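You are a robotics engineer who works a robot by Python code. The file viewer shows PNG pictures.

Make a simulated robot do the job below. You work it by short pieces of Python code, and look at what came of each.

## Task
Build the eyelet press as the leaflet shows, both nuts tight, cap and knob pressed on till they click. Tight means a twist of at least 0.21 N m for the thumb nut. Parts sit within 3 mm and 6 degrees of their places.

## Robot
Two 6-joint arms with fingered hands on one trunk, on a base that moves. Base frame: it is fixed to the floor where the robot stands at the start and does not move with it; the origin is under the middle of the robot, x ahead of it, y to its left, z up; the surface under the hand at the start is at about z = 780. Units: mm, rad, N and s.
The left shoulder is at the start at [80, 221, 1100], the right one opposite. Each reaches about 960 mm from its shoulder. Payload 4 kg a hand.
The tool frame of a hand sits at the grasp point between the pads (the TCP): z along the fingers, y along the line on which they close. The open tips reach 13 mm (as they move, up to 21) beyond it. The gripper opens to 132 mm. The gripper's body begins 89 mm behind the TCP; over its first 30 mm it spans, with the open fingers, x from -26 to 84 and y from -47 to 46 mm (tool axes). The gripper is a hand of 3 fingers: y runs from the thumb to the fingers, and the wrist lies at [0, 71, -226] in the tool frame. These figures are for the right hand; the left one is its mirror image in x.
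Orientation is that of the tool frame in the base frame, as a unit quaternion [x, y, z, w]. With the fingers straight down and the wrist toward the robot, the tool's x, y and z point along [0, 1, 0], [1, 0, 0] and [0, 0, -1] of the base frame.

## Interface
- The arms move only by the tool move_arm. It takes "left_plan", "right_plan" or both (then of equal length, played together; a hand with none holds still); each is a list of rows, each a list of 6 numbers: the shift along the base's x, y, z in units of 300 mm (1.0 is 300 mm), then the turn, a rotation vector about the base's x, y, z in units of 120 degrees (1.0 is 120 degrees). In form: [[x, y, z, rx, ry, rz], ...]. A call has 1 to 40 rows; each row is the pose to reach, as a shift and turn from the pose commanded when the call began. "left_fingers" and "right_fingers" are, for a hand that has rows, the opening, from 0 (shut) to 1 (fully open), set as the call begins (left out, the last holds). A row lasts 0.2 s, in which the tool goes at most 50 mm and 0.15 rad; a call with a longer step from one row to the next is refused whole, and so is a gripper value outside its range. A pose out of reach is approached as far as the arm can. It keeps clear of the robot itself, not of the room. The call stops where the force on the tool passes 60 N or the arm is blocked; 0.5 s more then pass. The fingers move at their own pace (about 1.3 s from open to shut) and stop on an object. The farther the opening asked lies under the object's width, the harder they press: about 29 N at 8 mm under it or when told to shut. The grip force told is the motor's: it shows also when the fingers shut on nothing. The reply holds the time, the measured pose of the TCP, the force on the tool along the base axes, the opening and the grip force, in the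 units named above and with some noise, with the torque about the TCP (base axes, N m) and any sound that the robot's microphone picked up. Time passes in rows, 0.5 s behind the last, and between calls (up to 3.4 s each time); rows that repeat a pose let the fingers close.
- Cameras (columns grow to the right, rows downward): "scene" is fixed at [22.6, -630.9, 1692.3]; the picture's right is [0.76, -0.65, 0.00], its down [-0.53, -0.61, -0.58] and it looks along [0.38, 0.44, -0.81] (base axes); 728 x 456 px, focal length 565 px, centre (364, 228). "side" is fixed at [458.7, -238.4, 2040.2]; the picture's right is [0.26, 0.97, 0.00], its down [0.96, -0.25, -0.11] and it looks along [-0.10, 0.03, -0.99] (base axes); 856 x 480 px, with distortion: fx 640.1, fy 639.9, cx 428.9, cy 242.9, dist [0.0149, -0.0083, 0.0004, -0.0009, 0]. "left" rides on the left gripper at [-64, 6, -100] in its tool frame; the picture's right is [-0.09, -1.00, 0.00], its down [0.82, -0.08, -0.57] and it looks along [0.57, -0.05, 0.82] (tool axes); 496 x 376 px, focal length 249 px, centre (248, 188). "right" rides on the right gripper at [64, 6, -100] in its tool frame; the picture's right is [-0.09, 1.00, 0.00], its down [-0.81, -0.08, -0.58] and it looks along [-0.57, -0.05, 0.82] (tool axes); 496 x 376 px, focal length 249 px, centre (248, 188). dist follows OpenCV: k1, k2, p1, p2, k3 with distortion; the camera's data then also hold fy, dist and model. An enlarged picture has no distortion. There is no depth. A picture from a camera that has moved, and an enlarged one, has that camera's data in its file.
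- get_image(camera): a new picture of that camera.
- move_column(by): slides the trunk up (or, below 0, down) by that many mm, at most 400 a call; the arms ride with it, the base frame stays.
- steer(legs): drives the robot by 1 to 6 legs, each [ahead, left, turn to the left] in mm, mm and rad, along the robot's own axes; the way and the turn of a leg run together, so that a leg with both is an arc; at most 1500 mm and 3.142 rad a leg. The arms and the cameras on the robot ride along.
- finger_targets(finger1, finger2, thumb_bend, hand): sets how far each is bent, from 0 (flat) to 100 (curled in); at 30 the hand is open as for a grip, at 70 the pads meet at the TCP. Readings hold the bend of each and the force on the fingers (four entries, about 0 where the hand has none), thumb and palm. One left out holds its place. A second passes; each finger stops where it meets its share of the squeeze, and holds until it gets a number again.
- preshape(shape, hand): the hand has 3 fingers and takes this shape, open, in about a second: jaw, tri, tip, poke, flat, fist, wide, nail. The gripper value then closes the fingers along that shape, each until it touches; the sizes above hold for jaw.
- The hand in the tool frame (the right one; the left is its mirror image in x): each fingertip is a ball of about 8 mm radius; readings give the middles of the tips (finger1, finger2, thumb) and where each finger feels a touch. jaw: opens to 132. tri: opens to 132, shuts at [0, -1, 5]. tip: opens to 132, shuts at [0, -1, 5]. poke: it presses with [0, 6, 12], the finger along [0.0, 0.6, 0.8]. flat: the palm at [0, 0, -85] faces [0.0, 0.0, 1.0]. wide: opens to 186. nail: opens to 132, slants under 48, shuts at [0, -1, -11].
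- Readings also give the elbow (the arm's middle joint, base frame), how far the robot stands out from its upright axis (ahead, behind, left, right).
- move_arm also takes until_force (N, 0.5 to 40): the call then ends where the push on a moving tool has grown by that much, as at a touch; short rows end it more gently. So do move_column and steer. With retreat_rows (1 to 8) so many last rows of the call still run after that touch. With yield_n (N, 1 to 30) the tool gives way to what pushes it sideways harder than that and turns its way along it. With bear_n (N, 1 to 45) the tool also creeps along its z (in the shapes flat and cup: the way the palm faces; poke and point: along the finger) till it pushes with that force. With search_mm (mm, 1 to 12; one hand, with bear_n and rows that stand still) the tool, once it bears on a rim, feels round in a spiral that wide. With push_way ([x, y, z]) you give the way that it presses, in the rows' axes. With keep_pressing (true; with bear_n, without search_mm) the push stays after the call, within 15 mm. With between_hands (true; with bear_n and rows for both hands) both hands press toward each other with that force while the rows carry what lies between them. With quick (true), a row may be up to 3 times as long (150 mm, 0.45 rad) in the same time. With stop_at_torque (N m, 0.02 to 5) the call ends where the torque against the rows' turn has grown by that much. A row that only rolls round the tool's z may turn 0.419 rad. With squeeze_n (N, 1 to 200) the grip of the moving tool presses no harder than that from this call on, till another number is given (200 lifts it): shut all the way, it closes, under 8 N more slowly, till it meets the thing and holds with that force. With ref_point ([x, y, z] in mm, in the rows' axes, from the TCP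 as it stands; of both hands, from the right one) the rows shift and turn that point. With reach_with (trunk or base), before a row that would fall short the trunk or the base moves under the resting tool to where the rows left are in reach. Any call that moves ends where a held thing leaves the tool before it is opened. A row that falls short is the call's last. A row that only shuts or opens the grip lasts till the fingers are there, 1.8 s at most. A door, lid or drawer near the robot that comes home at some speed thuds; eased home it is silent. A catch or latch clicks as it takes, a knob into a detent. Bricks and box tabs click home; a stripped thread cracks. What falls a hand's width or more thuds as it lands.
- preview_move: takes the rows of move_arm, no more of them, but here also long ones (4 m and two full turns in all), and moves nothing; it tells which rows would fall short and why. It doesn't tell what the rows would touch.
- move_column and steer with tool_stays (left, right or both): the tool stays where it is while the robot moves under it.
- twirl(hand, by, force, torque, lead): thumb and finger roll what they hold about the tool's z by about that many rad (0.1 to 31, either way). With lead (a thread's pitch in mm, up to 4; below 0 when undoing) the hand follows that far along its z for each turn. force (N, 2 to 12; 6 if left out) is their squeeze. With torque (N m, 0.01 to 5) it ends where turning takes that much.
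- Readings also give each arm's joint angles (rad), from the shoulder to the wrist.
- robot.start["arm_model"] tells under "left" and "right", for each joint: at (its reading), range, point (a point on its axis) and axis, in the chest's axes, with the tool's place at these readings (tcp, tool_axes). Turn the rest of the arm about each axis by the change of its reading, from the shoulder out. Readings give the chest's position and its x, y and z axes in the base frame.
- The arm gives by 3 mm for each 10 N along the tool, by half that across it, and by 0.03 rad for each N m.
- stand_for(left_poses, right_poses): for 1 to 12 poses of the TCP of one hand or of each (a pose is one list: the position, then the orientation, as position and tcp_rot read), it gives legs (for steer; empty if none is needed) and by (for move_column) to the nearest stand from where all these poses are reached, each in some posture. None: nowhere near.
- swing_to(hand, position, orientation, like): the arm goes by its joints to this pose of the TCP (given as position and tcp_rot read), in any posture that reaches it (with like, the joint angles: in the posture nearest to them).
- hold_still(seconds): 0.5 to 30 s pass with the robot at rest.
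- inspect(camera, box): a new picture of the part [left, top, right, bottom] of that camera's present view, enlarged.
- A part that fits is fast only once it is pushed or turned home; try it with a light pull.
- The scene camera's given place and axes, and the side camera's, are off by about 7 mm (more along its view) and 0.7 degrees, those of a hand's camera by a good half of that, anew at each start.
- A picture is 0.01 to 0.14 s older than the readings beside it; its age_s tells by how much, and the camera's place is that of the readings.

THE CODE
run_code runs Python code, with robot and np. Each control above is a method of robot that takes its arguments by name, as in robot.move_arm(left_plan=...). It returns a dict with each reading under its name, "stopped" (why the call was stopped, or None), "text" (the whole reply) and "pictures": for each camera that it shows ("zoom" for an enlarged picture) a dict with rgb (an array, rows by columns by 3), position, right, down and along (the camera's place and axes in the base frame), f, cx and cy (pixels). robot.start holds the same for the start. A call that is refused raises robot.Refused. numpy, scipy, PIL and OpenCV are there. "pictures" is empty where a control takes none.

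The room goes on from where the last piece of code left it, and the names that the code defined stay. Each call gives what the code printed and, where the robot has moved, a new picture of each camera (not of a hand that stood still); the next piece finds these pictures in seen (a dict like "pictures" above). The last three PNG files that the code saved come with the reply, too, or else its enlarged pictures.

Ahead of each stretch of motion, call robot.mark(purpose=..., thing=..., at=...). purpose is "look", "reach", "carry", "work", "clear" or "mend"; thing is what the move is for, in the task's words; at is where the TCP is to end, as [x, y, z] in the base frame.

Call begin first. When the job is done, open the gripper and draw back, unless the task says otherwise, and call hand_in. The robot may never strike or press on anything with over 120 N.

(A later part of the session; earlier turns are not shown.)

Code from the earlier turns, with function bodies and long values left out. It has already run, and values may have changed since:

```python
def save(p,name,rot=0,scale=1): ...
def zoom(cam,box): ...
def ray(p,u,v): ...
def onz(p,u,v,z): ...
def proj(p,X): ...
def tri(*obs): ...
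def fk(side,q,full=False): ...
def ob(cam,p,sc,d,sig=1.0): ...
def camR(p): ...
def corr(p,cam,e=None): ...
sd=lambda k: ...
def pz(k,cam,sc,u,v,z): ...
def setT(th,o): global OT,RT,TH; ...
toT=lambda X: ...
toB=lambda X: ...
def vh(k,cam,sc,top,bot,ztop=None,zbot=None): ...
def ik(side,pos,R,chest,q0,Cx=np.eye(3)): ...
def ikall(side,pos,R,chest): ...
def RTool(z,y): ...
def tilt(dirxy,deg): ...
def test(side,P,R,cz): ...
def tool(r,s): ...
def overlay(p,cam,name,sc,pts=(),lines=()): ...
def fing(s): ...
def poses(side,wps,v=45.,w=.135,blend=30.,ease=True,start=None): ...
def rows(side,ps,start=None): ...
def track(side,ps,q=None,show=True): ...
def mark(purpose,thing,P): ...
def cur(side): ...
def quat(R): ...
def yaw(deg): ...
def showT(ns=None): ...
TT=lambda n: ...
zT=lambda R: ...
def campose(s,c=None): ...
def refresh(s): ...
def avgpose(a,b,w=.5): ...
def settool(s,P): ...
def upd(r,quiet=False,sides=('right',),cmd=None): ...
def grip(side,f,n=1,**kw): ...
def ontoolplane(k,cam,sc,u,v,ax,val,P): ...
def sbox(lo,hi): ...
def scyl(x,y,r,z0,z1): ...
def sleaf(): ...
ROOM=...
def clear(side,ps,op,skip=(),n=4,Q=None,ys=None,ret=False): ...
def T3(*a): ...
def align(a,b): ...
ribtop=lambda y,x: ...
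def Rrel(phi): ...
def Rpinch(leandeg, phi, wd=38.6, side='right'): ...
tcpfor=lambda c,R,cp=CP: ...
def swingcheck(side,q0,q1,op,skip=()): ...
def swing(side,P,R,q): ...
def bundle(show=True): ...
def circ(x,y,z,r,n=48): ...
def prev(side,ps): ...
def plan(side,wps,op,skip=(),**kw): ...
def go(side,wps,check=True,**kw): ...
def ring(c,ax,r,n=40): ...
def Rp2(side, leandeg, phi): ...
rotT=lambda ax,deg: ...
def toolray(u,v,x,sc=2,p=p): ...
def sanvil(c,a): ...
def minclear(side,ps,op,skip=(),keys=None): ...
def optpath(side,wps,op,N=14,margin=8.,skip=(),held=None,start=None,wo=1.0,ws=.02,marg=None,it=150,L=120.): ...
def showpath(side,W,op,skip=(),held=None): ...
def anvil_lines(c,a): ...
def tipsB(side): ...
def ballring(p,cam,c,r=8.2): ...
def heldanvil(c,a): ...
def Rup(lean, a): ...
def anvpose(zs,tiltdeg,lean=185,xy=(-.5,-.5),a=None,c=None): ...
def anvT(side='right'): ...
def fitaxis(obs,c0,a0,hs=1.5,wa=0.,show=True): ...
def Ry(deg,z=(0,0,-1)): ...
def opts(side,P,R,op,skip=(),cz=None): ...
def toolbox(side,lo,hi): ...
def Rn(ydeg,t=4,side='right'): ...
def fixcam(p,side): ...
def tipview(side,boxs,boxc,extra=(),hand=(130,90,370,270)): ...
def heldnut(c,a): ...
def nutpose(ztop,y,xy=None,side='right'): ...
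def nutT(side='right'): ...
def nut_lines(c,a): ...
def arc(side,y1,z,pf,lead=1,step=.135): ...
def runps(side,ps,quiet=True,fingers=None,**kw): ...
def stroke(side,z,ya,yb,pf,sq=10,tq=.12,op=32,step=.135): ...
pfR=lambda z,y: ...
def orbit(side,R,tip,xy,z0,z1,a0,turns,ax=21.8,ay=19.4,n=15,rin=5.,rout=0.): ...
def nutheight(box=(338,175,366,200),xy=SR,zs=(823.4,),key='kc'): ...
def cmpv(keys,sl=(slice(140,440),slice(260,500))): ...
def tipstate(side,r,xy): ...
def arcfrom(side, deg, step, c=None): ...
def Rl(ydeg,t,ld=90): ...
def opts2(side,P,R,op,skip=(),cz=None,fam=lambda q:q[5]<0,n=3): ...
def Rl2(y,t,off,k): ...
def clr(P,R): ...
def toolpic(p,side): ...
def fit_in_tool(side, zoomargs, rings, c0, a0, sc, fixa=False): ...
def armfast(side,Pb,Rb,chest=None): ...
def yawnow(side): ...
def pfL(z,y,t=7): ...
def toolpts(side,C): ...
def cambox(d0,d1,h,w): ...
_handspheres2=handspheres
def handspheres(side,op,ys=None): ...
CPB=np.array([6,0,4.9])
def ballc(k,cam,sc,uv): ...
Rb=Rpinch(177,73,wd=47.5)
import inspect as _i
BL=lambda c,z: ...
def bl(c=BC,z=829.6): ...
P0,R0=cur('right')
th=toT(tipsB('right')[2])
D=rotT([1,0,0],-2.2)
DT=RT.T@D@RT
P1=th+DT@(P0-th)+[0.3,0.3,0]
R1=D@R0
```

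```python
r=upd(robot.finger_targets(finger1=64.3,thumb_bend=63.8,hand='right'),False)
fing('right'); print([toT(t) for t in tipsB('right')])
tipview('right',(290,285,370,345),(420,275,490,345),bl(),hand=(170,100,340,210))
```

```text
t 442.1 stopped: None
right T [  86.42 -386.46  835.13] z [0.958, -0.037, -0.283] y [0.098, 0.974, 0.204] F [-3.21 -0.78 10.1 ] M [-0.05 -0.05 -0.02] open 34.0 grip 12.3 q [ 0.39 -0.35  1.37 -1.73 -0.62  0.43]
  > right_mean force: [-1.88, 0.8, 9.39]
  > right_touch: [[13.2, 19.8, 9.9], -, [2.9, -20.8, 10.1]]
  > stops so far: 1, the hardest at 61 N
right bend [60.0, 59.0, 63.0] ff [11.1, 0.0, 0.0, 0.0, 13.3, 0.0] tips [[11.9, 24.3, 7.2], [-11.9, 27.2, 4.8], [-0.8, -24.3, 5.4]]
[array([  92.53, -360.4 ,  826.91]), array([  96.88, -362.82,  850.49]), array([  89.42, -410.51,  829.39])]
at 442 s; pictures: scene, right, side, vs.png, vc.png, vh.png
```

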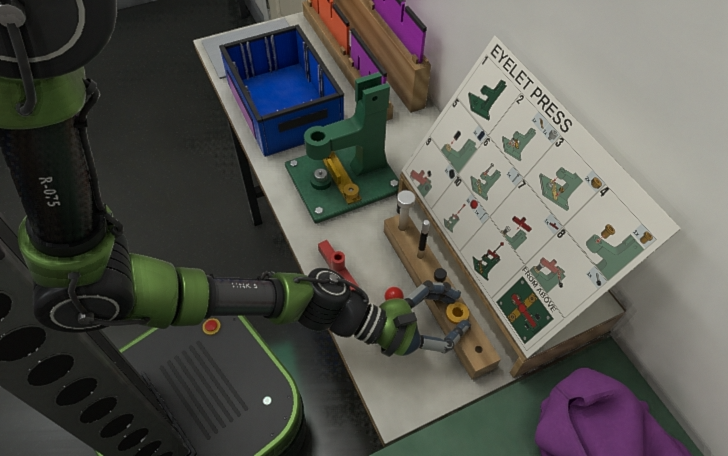

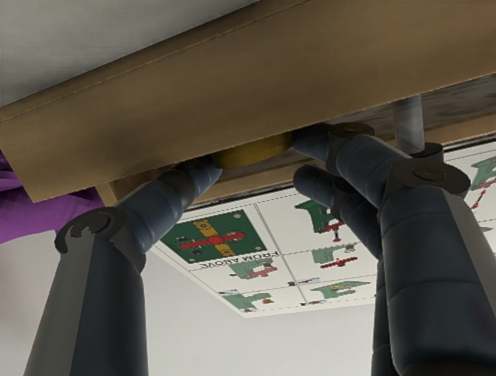

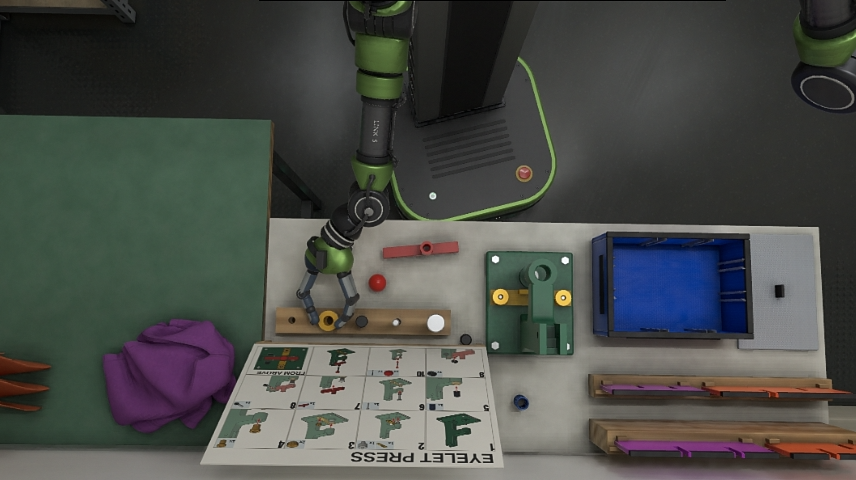

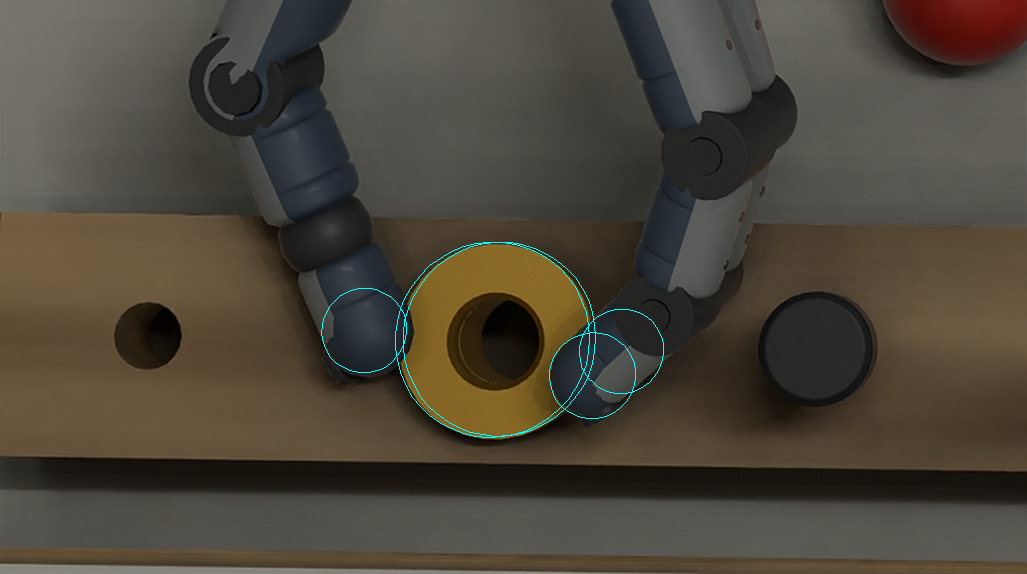

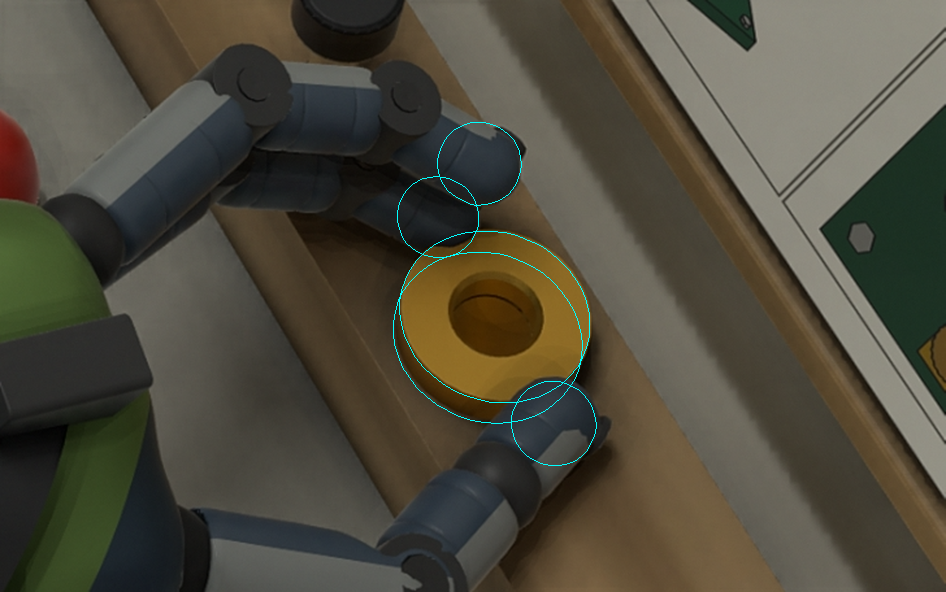

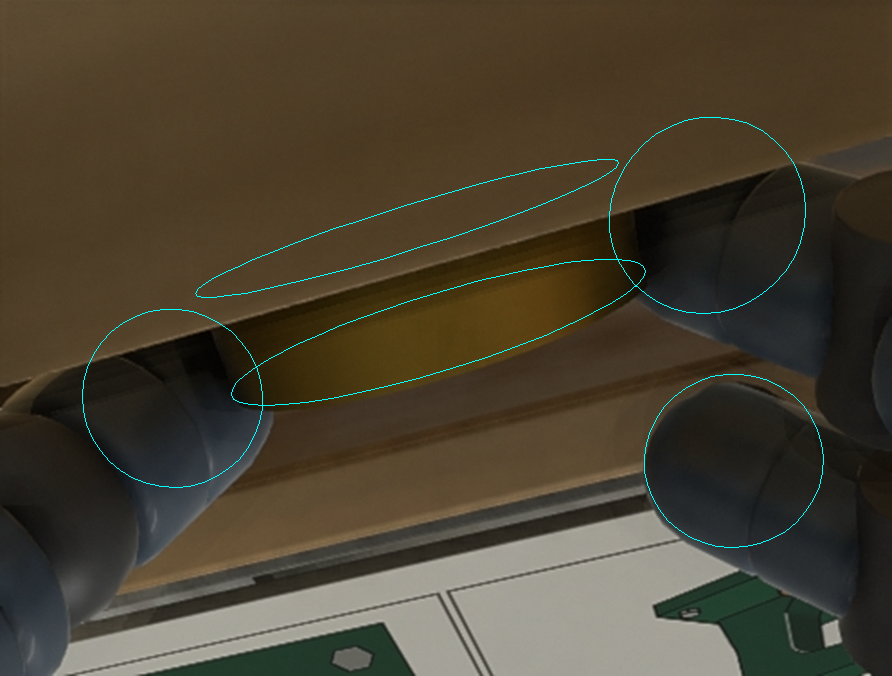

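```python
P0,R0=cur('right'); print(P0)
mark('carry','bush',P0+[0,0,60])
r=go('right',[(P0+[-0.3,0.3,3.5],R0)],v=0.9,blend=1,ease=False,hold=2)
fing('right'); print([toT(t) for t in tipsB('right')])
tipview('right',(290,285,370,345),(420,275,490,345),bl(),hand=(170,100,340,210))
```

```text
[  86.42 -386.46  835.13]
t 443.4 stopped: None
right T [  87.17 -384.98  834.8 ] z [0.957, -0.04, -0.287] y [0.102, 0.974, 0.204] F [-0.87 -0.97  3.6 ] M [-0.04 -0.02 -0.03] open 34.3 grip 9.6 q [ 0.38 -0.35  1.38 -1.71 -0.62  0.41]
  > right_mean force: [-1.23, -1.37, 3.44]
  > right_touch: [[10.5, 18.7, 6.9], -, [3.1, -19.8, 9.3]]
  > right joints allow a turn about the tool's z of: [4.538, -1.047]
  > stops so far: 1, the hardest at 61 N
right bend [60.0, 59.0, 63.0] ff [8.6, 0.0, 0.1, 0.1, 10.8, 0.1] tips [[11.9, 24.3, 7.2], [-11.9, 27.2, 4.8], [-0.8, -24.3, 5.4]]
[array([  93.3 , -358.94,  826.56]), array([  97.76, -361.37,  850.12]), array([  90.09, -409.04,  829.03])]
at 443 s; pictures: scene, side, vs.png, vc.png, vh.png
```

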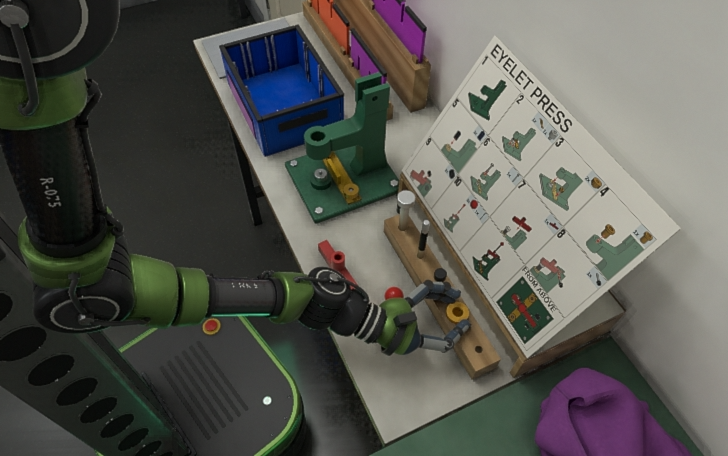

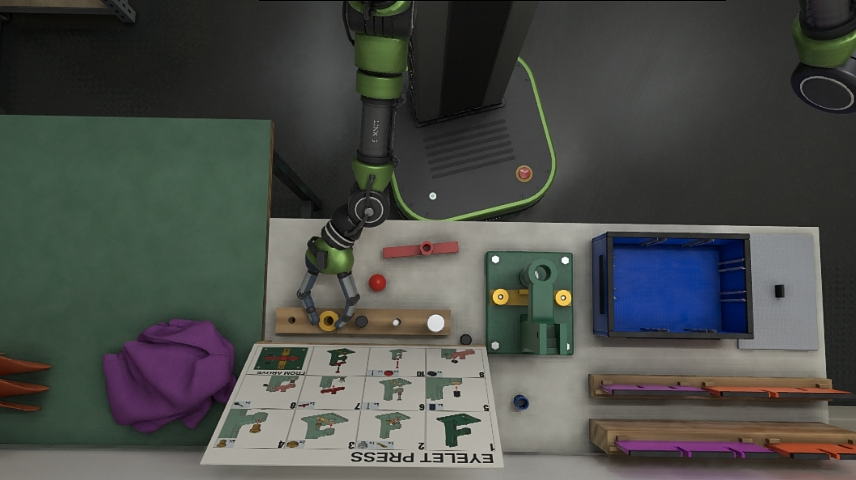

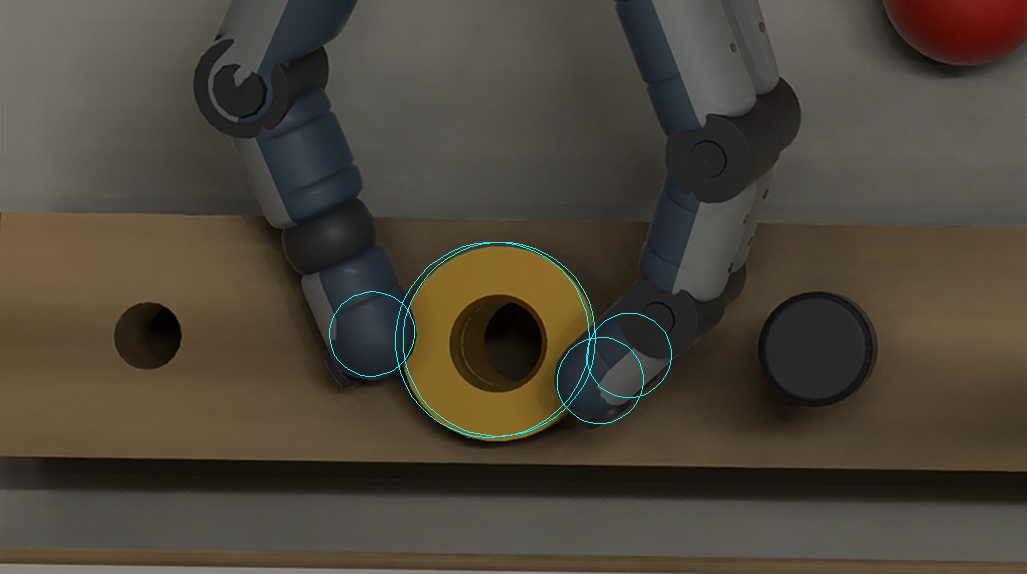

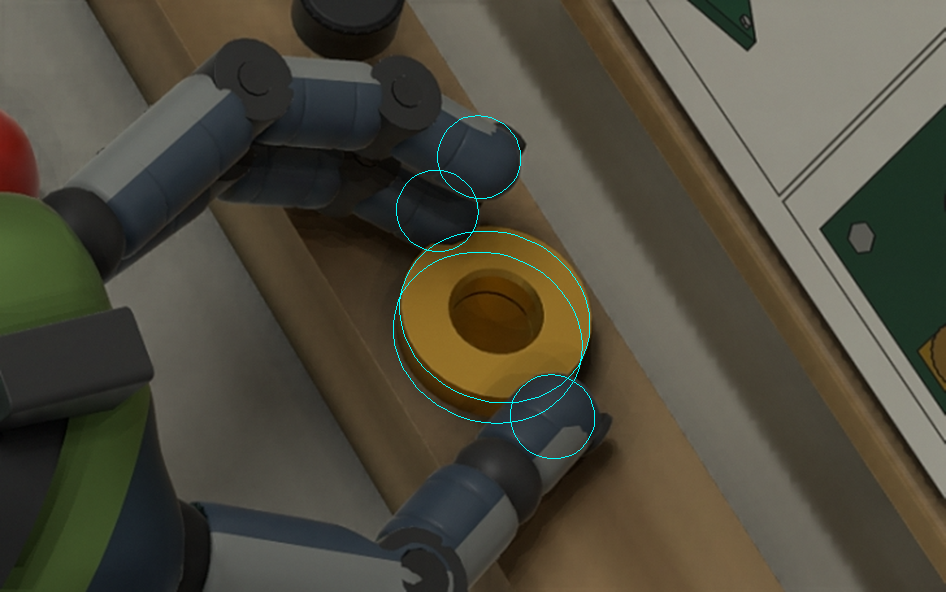

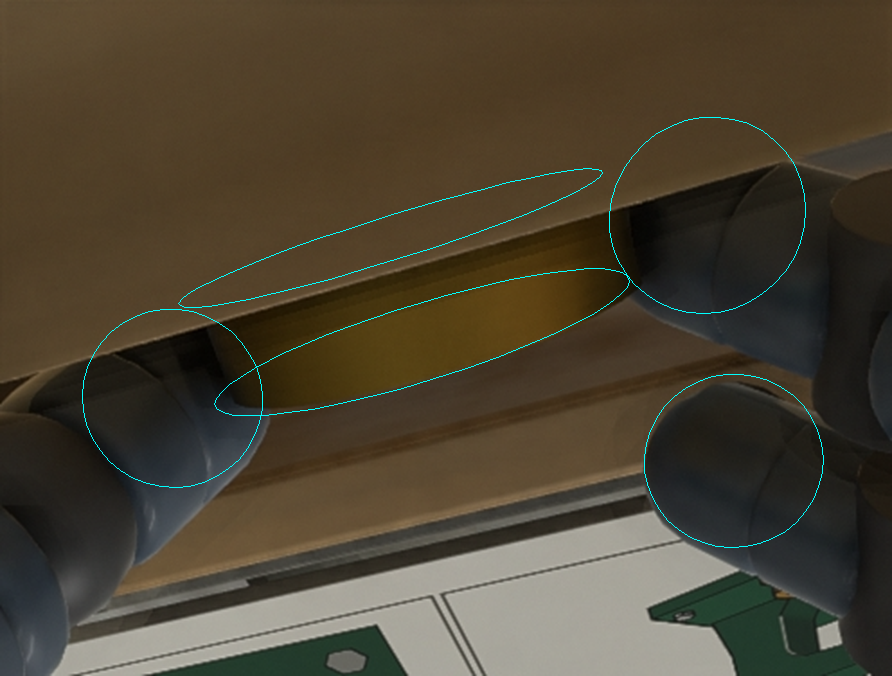

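```python
r=upd(robot.finger_targets(finger1=65.8,thumb_bend=64.8,hand='right'),False); fing('right')
P0,R0=cur('right'); print(P0)
r=go('right',[(P0+[-0.8,-0.5,4.5],R0)],v=1.0,blend=1,ease=False,hold=2)
fing('right'); print([toT(t) for t in tipsB('right')])
tipview('right',(290,285,370,345),(420,275,490,345),bl(),hand=(170,100,340,210))
```

```text
t 444.4 stopped: None
right T [  86.63 -388.55  834.18] z [0.957, -0.041, -0.288] y [0.104, 0.973, 0.206] F [-0.55 -9.69  0.3 ] M [-0.07  0.01 -0.05] open 33.3 grip 15.0 q [ 0.39 -0.35  1.38 -1.71 -0.62  0.41]
  > right_mean force: [-2.14, -5.09, 2.18]
  > right_touch: [[11.0, 21.7, 7.3], -, [1.1, -12.6, 3.2]]
  > stops so far: 1, the hardest at 61 N
right bend [57.0, 59.0, 63.0] ff [10.6, 0.0, 0.0, 0.0, 20.0, 0.0] tips [[11.7, 28.3, 7.4], [-11.9, 27.2, 4.8], [-0.1, -18.0, 2.2]]
[  86.63 -388.55  834.18]
t 446.1 stopped: stopped in row 7 (right hand): the held thing left the tool; the commanded pose is now the measured one
right T [  88.05 -383.33  841.98] z [0.958, -0.032, -0.285] y [0.095, 0.973, 0.209] F [0.37 4.67 7.1 ] M [ 0.03 -0.02  0.01] open 24.9 grip 4.4 q [ 0.38 -0.36  1.41 -1.68 -0.62  0.38]
  > right_mean force: [2.3, 2.62, 1.82]
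  > right_touch: [[16.5, 14.8, 6.0], -, [7.0, -21.6, 7.1]]
  > right joints allow a turn about the tool's z of: [4.538, -1.047]
  > stops so far: 1, the hardest at 61 N
  > stopped in row 7 (right hand): the held thing left the tool; the commanded pose is now the measured one
right bend [64.0, 59.0, 64.0] ff [4.2, 0.0, 0.0, 0.1, 4.1, 0.0] tips [[13.2, 17.7, 5.2], [-11.9, 27.2, 4.8], [-0.6, -20.0, 5.2]]
[array([  91.14, -363.27,  831.86]), array([  98.46, -359.72,  857.44]), array([  91.29, -403.1 ,  836.87])]
at 446 s; pictures: scene, right, side, vs.png, vc.png, vh.png
```

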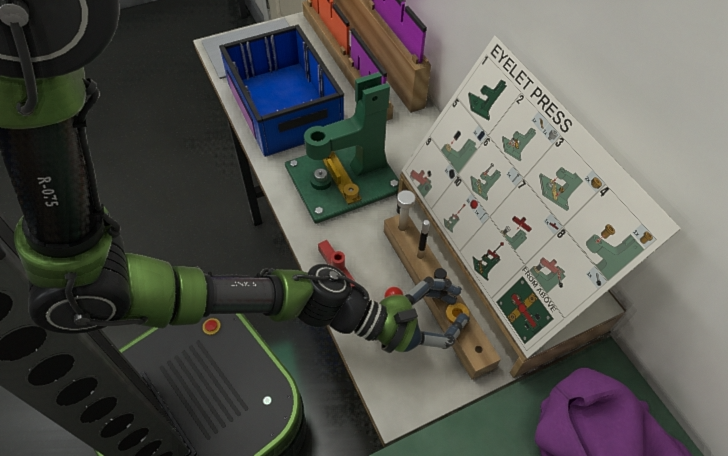

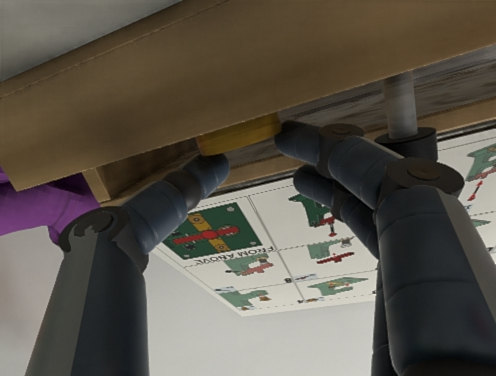

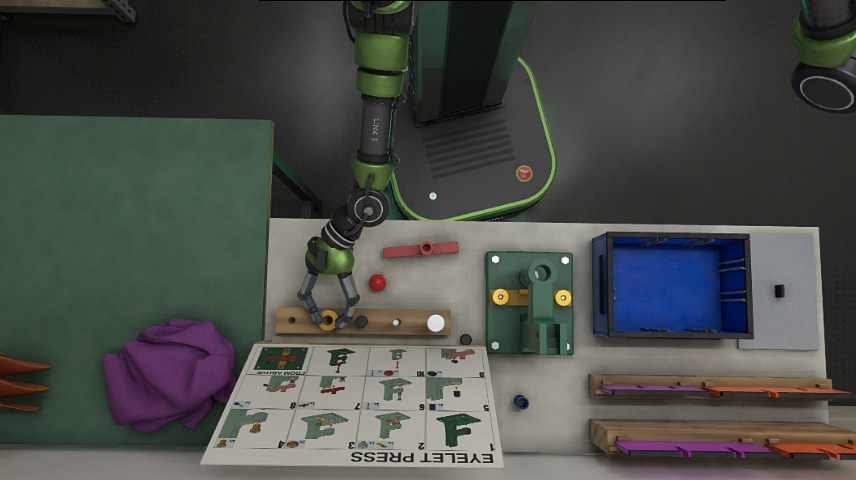

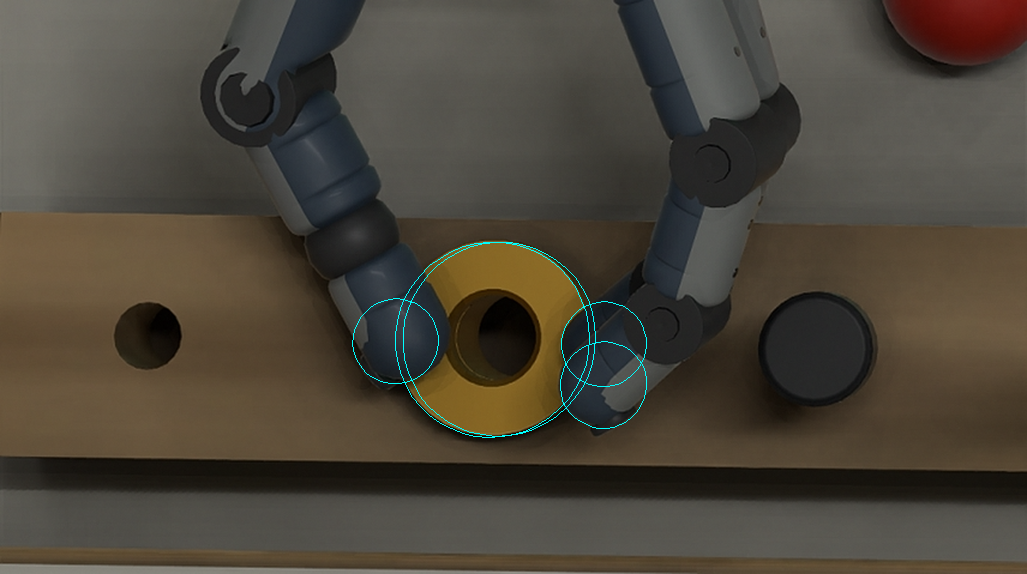

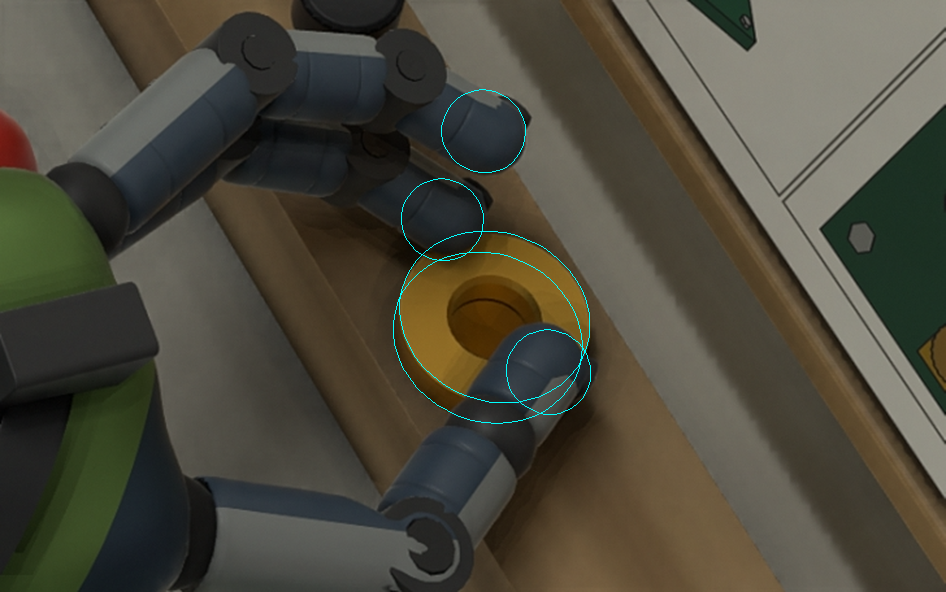

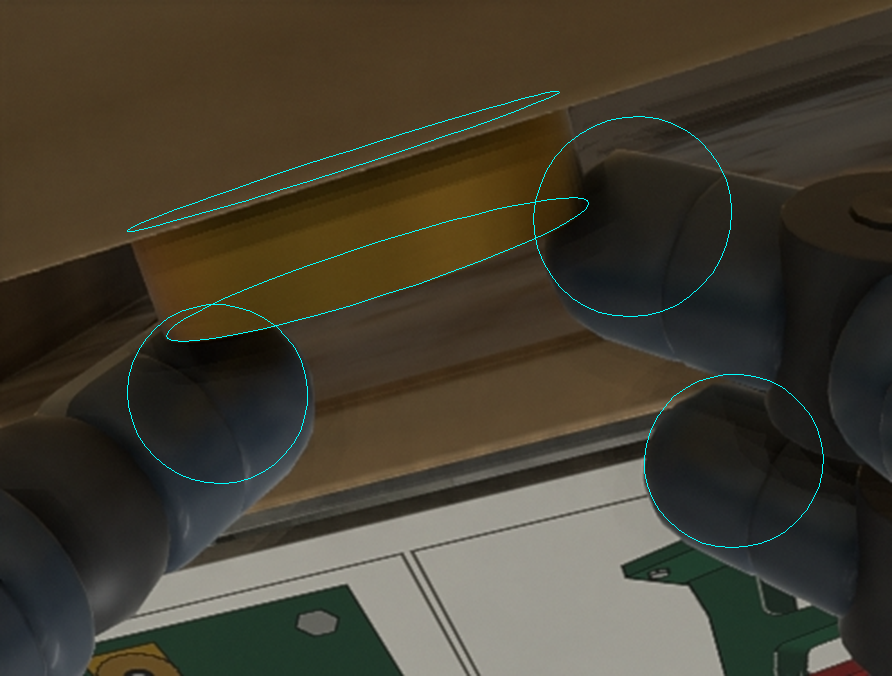

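```python
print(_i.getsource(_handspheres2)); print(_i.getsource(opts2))
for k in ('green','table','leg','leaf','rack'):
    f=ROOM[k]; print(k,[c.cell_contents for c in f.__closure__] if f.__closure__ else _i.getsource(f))
for lean in (215,225,237,245):
    R=Rpinch(lean,73,wd=56); P=tcpfor([90.7,-385.4,826.9],R,CPB)
    print(lean,P,'y',RT.T@R[:,1])
    ps=poses('right',[(cur('right')[0]+[0,0,10],None),(P+[0,0,15],R),(P,R)],blend=5)
    Q=track('right',ps); print(Q[-1]); clear('right',ps[-1:],38,skip=('bush',),Q=Q[-1:],n=6); print(prev('right',ps))
```

```text
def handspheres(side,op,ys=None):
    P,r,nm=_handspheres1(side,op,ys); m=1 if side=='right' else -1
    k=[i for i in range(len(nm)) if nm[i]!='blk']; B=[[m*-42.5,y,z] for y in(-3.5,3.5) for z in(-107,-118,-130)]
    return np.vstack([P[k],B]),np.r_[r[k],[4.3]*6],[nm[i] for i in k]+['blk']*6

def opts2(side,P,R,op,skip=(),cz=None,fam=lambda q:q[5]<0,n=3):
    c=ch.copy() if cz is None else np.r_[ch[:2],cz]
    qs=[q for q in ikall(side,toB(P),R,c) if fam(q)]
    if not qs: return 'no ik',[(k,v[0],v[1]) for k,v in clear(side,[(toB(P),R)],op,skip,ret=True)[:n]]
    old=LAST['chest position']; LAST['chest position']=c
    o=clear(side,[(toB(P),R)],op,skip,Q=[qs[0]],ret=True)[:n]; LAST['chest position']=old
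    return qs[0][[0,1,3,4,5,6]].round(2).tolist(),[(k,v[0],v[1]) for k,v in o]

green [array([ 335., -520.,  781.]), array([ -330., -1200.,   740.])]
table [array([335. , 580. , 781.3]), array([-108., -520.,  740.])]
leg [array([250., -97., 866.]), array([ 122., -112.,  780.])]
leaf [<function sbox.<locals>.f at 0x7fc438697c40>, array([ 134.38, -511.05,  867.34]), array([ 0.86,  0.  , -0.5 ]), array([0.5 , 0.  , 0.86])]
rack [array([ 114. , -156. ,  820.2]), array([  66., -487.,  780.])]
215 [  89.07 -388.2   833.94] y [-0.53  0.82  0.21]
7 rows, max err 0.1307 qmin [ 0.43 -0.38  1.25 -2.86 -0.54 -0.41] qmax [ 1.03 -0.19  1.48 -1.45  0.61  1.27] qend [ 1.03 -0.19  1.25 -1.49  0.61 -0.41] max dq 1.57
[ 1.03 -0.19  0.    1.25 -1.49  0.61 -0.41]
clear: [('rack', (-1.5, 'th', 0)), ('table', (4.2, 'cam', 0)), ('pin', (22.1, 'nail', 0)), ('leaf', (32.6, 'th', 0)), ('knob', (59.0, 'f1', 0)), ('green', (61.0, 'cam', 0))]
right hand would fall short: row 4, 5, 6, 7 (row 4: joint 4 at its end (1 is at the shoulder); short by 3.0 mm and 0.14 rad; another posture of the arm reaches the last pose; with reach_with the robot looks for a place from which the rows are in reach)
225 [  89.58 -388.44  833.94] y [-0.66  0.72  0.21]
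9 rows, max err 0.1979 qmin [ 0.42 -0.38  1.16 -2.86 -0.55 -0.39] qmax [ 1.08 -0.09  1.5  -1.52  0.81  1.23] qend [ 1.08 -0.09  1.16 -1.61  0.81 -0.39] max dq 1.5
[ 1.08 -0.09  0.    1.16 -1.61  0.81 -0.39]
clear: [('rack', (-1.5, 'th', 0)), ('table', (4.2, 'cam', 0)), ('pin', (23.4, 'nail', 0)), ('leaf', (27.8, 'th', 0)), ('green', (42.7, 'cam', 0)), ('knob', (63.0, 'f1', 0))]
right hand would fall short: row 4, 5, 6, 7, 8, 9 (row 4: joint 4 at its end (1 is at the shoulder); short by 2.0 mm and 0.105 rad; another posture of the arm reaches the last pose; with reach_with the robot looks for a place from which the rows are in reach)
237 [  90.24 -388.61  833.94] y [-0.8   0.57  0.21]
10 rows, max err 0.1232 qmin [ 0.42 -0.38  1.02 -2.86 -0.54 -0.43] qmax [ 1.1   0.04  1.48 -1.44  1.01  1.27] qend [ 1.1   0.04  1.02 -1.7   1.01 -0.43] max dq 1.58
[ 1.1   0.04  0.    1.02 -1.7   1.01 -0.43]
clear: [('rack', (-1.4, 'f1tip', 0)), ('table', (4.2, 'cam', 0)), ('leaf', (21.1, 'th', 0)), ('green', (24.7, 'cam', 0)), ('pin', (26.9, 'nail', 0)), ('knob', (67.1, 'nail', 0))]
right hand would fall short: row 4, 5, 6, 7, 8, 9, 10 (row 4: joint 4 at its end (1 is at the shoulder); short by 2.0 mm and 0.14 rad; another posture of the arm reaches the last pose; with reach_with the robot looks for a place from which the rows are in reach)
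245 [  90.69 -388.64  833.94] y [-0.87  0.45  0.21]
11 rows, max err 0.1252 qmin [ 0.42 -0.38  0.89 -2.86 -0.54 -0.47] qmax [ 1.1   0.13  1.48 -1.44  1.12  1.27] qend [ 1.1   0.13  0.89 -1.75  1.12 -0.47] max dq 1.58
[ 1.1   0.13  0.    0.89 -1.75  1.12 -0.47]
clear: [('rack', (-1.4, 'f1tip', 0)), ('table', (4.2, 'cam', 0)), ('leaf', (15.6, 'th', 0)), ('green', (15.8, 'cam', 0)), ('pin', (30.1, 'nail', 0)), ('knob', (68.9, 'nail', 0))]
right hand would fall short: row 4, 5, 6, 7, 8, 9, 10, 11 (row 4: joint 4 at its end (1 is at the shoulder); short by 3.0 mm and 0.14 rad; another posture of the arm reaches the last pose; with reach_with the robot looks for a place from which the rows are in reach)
at 446 s; pictures: scene, side
```

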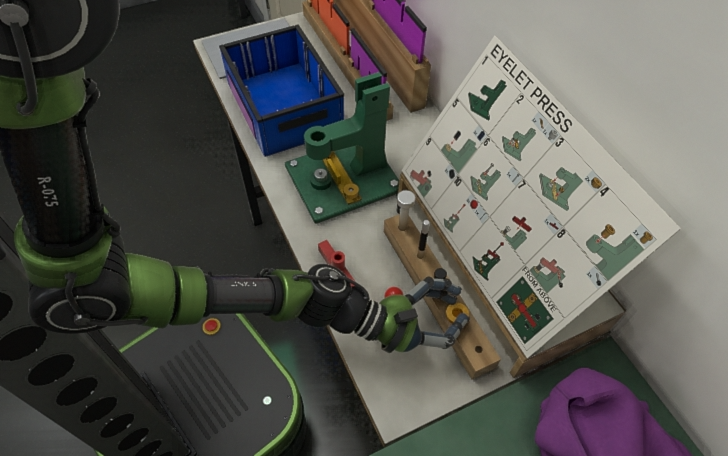

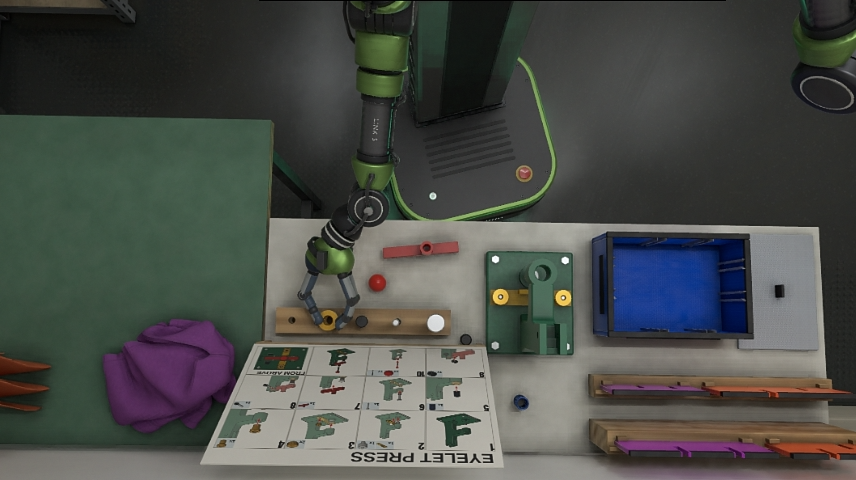

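```python
Rb3=Rpinch(177,72.3,wd=53.5); print(RT.T@Rb3[:,1],RT.T@Rb3[:,2])
P0,R0=cur('right')
Pb=np.array([86.8,-385.9,835.0])
mark('mend','bush',Pb)
r=go('right',[(P0+[-0.8,-1.5,1.0],Rb3)],v=1.2,w=.02,blend=1,ease=False,fingers=42/132,hold=1,quiet=True)
r=go('right',[(Pb,Rb3)],v=3,blend=1,ease=False,until_force=3.0)
fing('right'); print([toT(t) for t in tipsB('right')])
tipview('right',(290,285,370,345),None,bl(),hand=(170,100,340,210))
```

```text
[0.1  0.97 0.21] [ 0.95 -0.03 -0.3 ]
t 448.7 stopped: None
right T [  86.8  -385.68  836.34] z [0.951, -0.025, -0.308] y [0.095, 0.972, 0.214] F [ 0.69 -1.37  2.5 ] M [-0.11 -0.04 -0.03] open 42.9 grip 0.0 q [ 0.4  -0.36  1.41 -1.66 -0.59  0.35]
  > right_touch: [-, -, [5.9, -33.1, 12.5]]
  > right joints allow a turn about the tool's z of: [4.712, -1.047]
  > stops so far: 1, the hardest at 61 N
right bend [57.0, 57.0, 57.0] ff [0.0, 0.0, 0.0, 0.0, 2.5, 0.0] tips [[12.0, 29.4, 4.8], [-12.3, 28.9, 5.4], [0.3, -30.3, 3.2]]
[array([  90.71, -354.58,  829.18]), array([  98.31, -360.76,  851.43]), array([  86.84, -415.29,  827.71])]
at 449 s; pictures: scene, right, side, vs.png, vh.png
```

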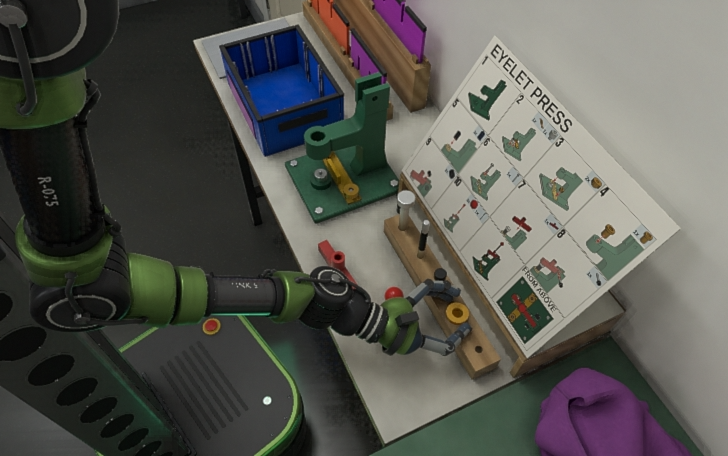

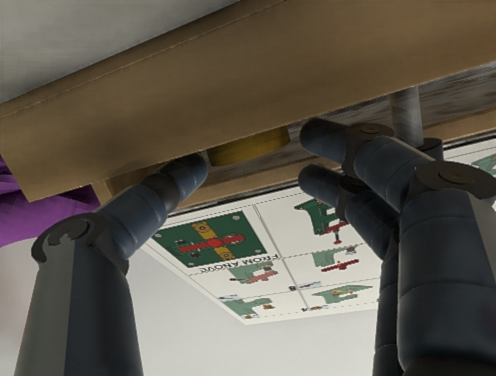

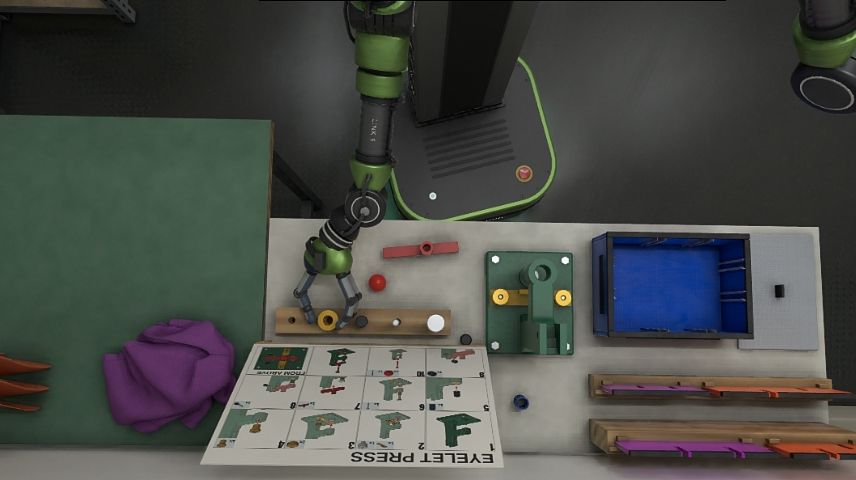

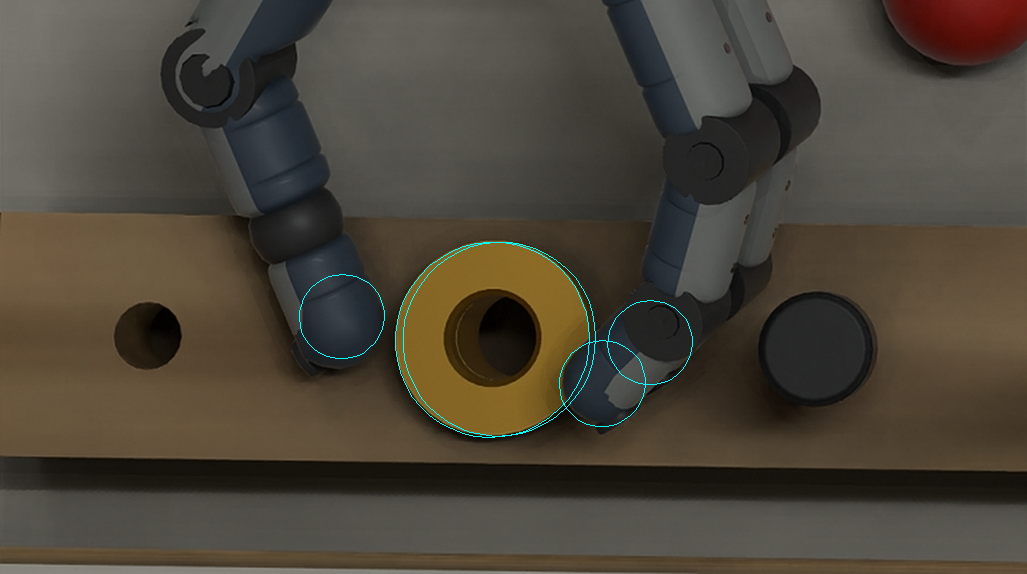

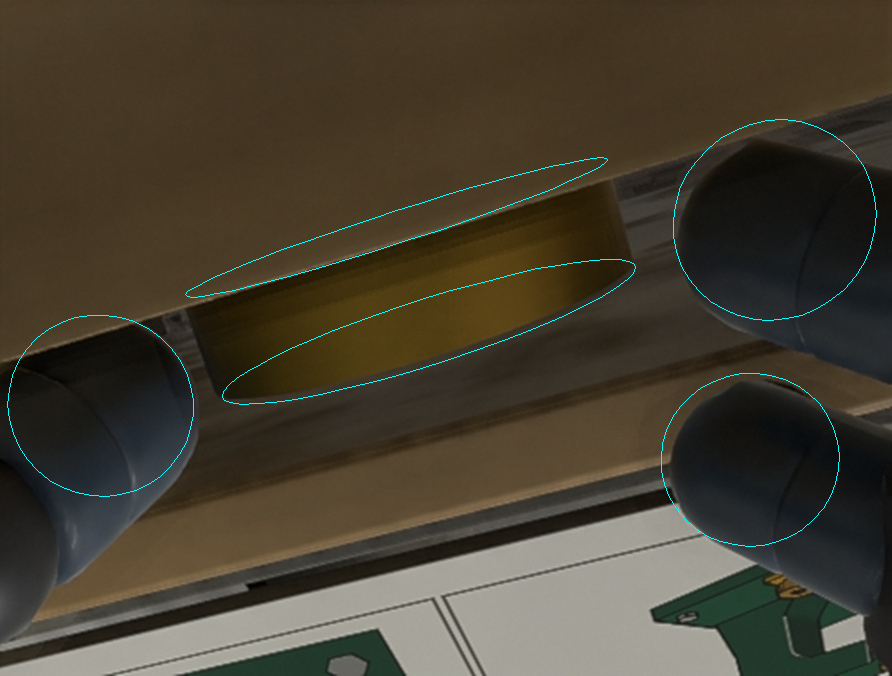

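```python
P0,R0=cur('right'); print(P0)
r=go('right',[(P0+[0.2,-1.3,-4.0],R0)],v=1.0,blend=1,ease=False,fingers=38/132,hold=1)
fing('right'); print([toT(t) for t in tipsB('right')])
tipview('right',(290,285,370,345),None,bl(),hand=(170,100,340,210))
```

```text
[  86.8  -385.82  835.47]
t 450.5 stopped: None
right T [  86.82 -385.56  834.73] z [0.952, -0.025, -0.304] y [0.093, 0.973, 0.211] F [-0.88  3.18  9.9 ] M [-0.2  -0.04 -0.03] open 36.4 grip 0.1 q [ 0.41 -0.36  1.4  -1.69 -0.58  0.37]
  > right_touch: [[10.4, 20.4, 4.8], -, [6.3, -29.0, 14.6]]
  > right joints allow a turn about the tool's z of: [4.712, -1.047]
  > stops so far: 1, the hardest at 61 N
right bend [58.0, 59.0, 59.0] ff [0.5, 0.1, 0.1, 0.1, 8.4, 0.0] tips [[10.7, 27.6, 5.8], [-12.5, 26.0, 5.3], [-0.4, -27.5, 3.3]]
[array([  91.78, -356.4 ,  828.83]), array([  97.91, -363.25,  850.2 ]), array([  87.53, -412.5 ,  828.3 ])]
at 451 s; pictures: scene, right, side, vs.png, vh.png
```

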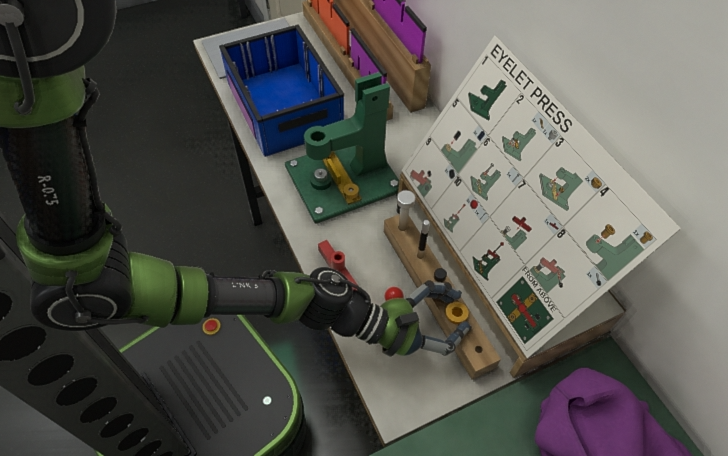

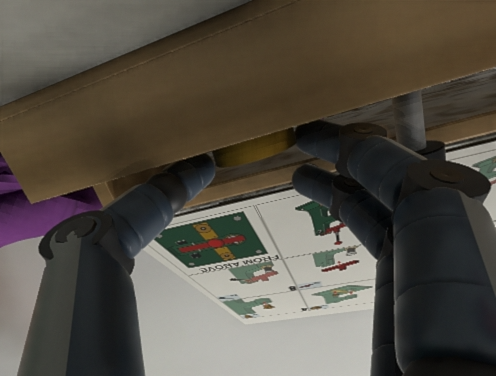

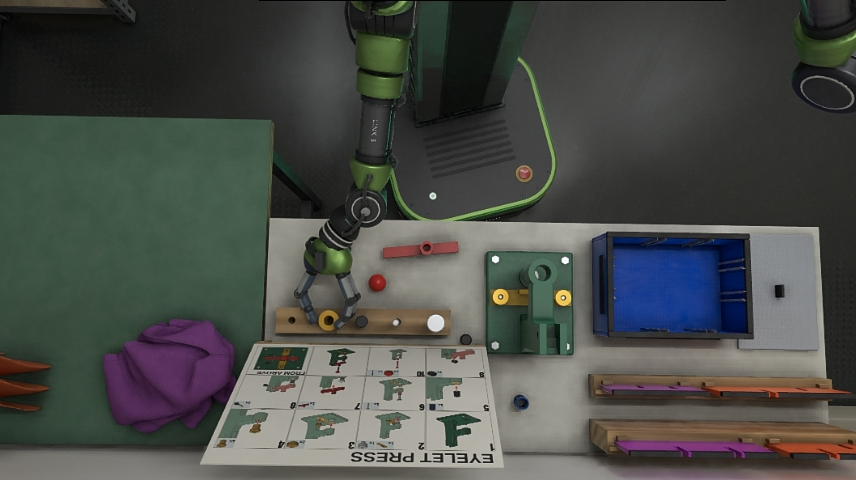

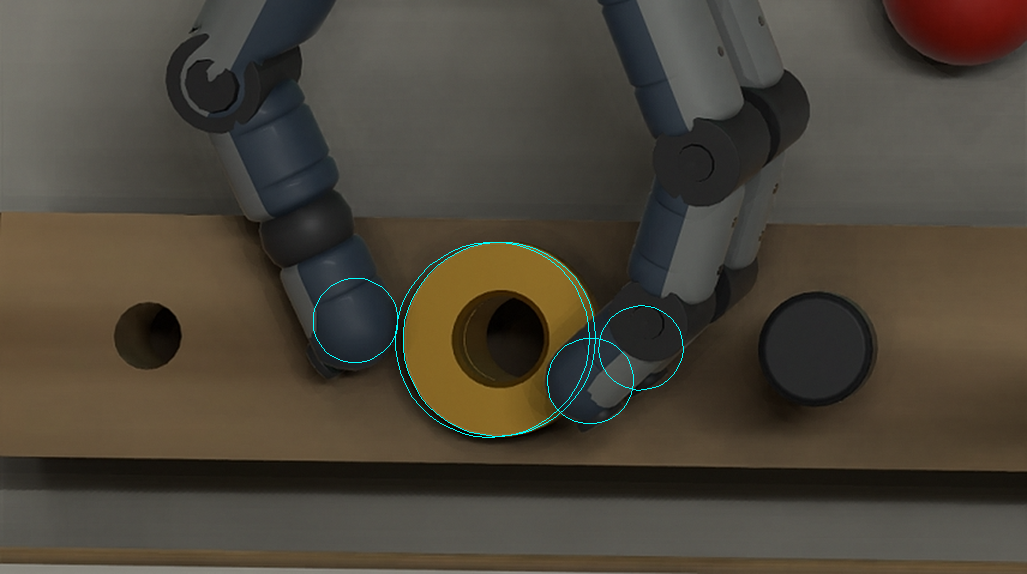

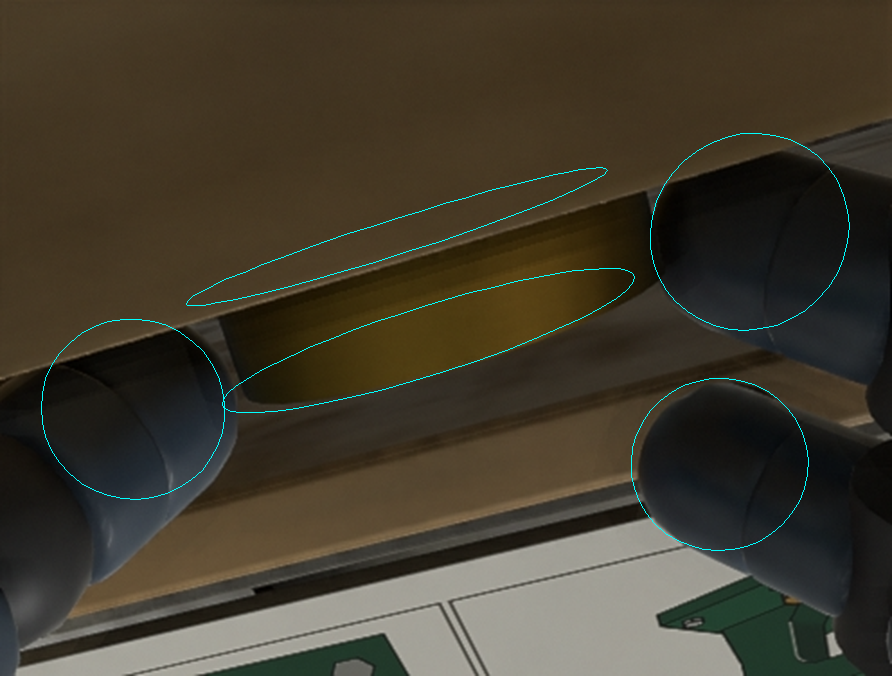

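```python
r=upd(robot.finger_targets(finger1=66.0,thumb_bend=62.3,hand='right'),False); fing('right')
r=upd(robot.hold_still(seconds=0.5),False); fing('right'); print([toT(t) for t in tipsB('right')])
tipview('right',(290,285,370,345),None,bl(),hand=(170,100,340,210))
```

```text
t 451.9 stopped: None
right T [  87.22 -387.19  834.65] z [0.953, -0.023, -0.303] y [0.094, 0.971, 0.22] F [-0.55  0.88  4.5 ] M [ 0.17 -0.05  0.06] open 34.6 grip 9.0 q [ 0.41 -0.36  1.4  -1.68 -0.58  0.36]
  > right_mean force: [-1.02, 0.25, 5.78]
  > right_touch: [[13.0, 21.6, 11.0], -, [1.6, -14.6, 2.1]]
  > stops so far: 1, the hardest at 61 N
right bend [58.0, 59.0, 59.0] ff [11.2, 0.0, 0.1, 0.0, 6.1, 0.0] tips [[11.8, 25.2, 8.7], [-12.5, 26.0, 5.3], [0.2, -21.7, 1.1]]
t 452.4 stopped: None
right T [  87.23 -387.24  834.65] z [0.953, -0.023, -0.303] y [0.094, 0.971, 0.22] F [-0.12  1.94  4.6 ] M [ 0.15 -0.03  0.02] open 34.6 grip 8.6 q [ 0.41 -0.36  1.4  -1.68 -0.58  0.36]
  > right_mean force: [-0.65, 0.58, 5.7]
  > right_touch: [[11.8, 22.1, 10.7], -, [0.7, -15.2, 2.2]]
  > stops so far: 1, the hardest at 61 N
right bend [58.0, 59.0, 59.0] ff [11.2, 0.0, 0.1, 0.1, 6.0, 0.0] tips [[11.8, 25.2, 8.7], [-12.5, 26.0, 5.3], [0.2, -21.7, 1.1]]
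[array([  94.47, -360.16,  826.63]), array([  98.34, -365.09,  850.36]), array([  86.19, -408.28,  829.34])]
at 452 s; pictures: scene, side, vs.png, vh.png
```

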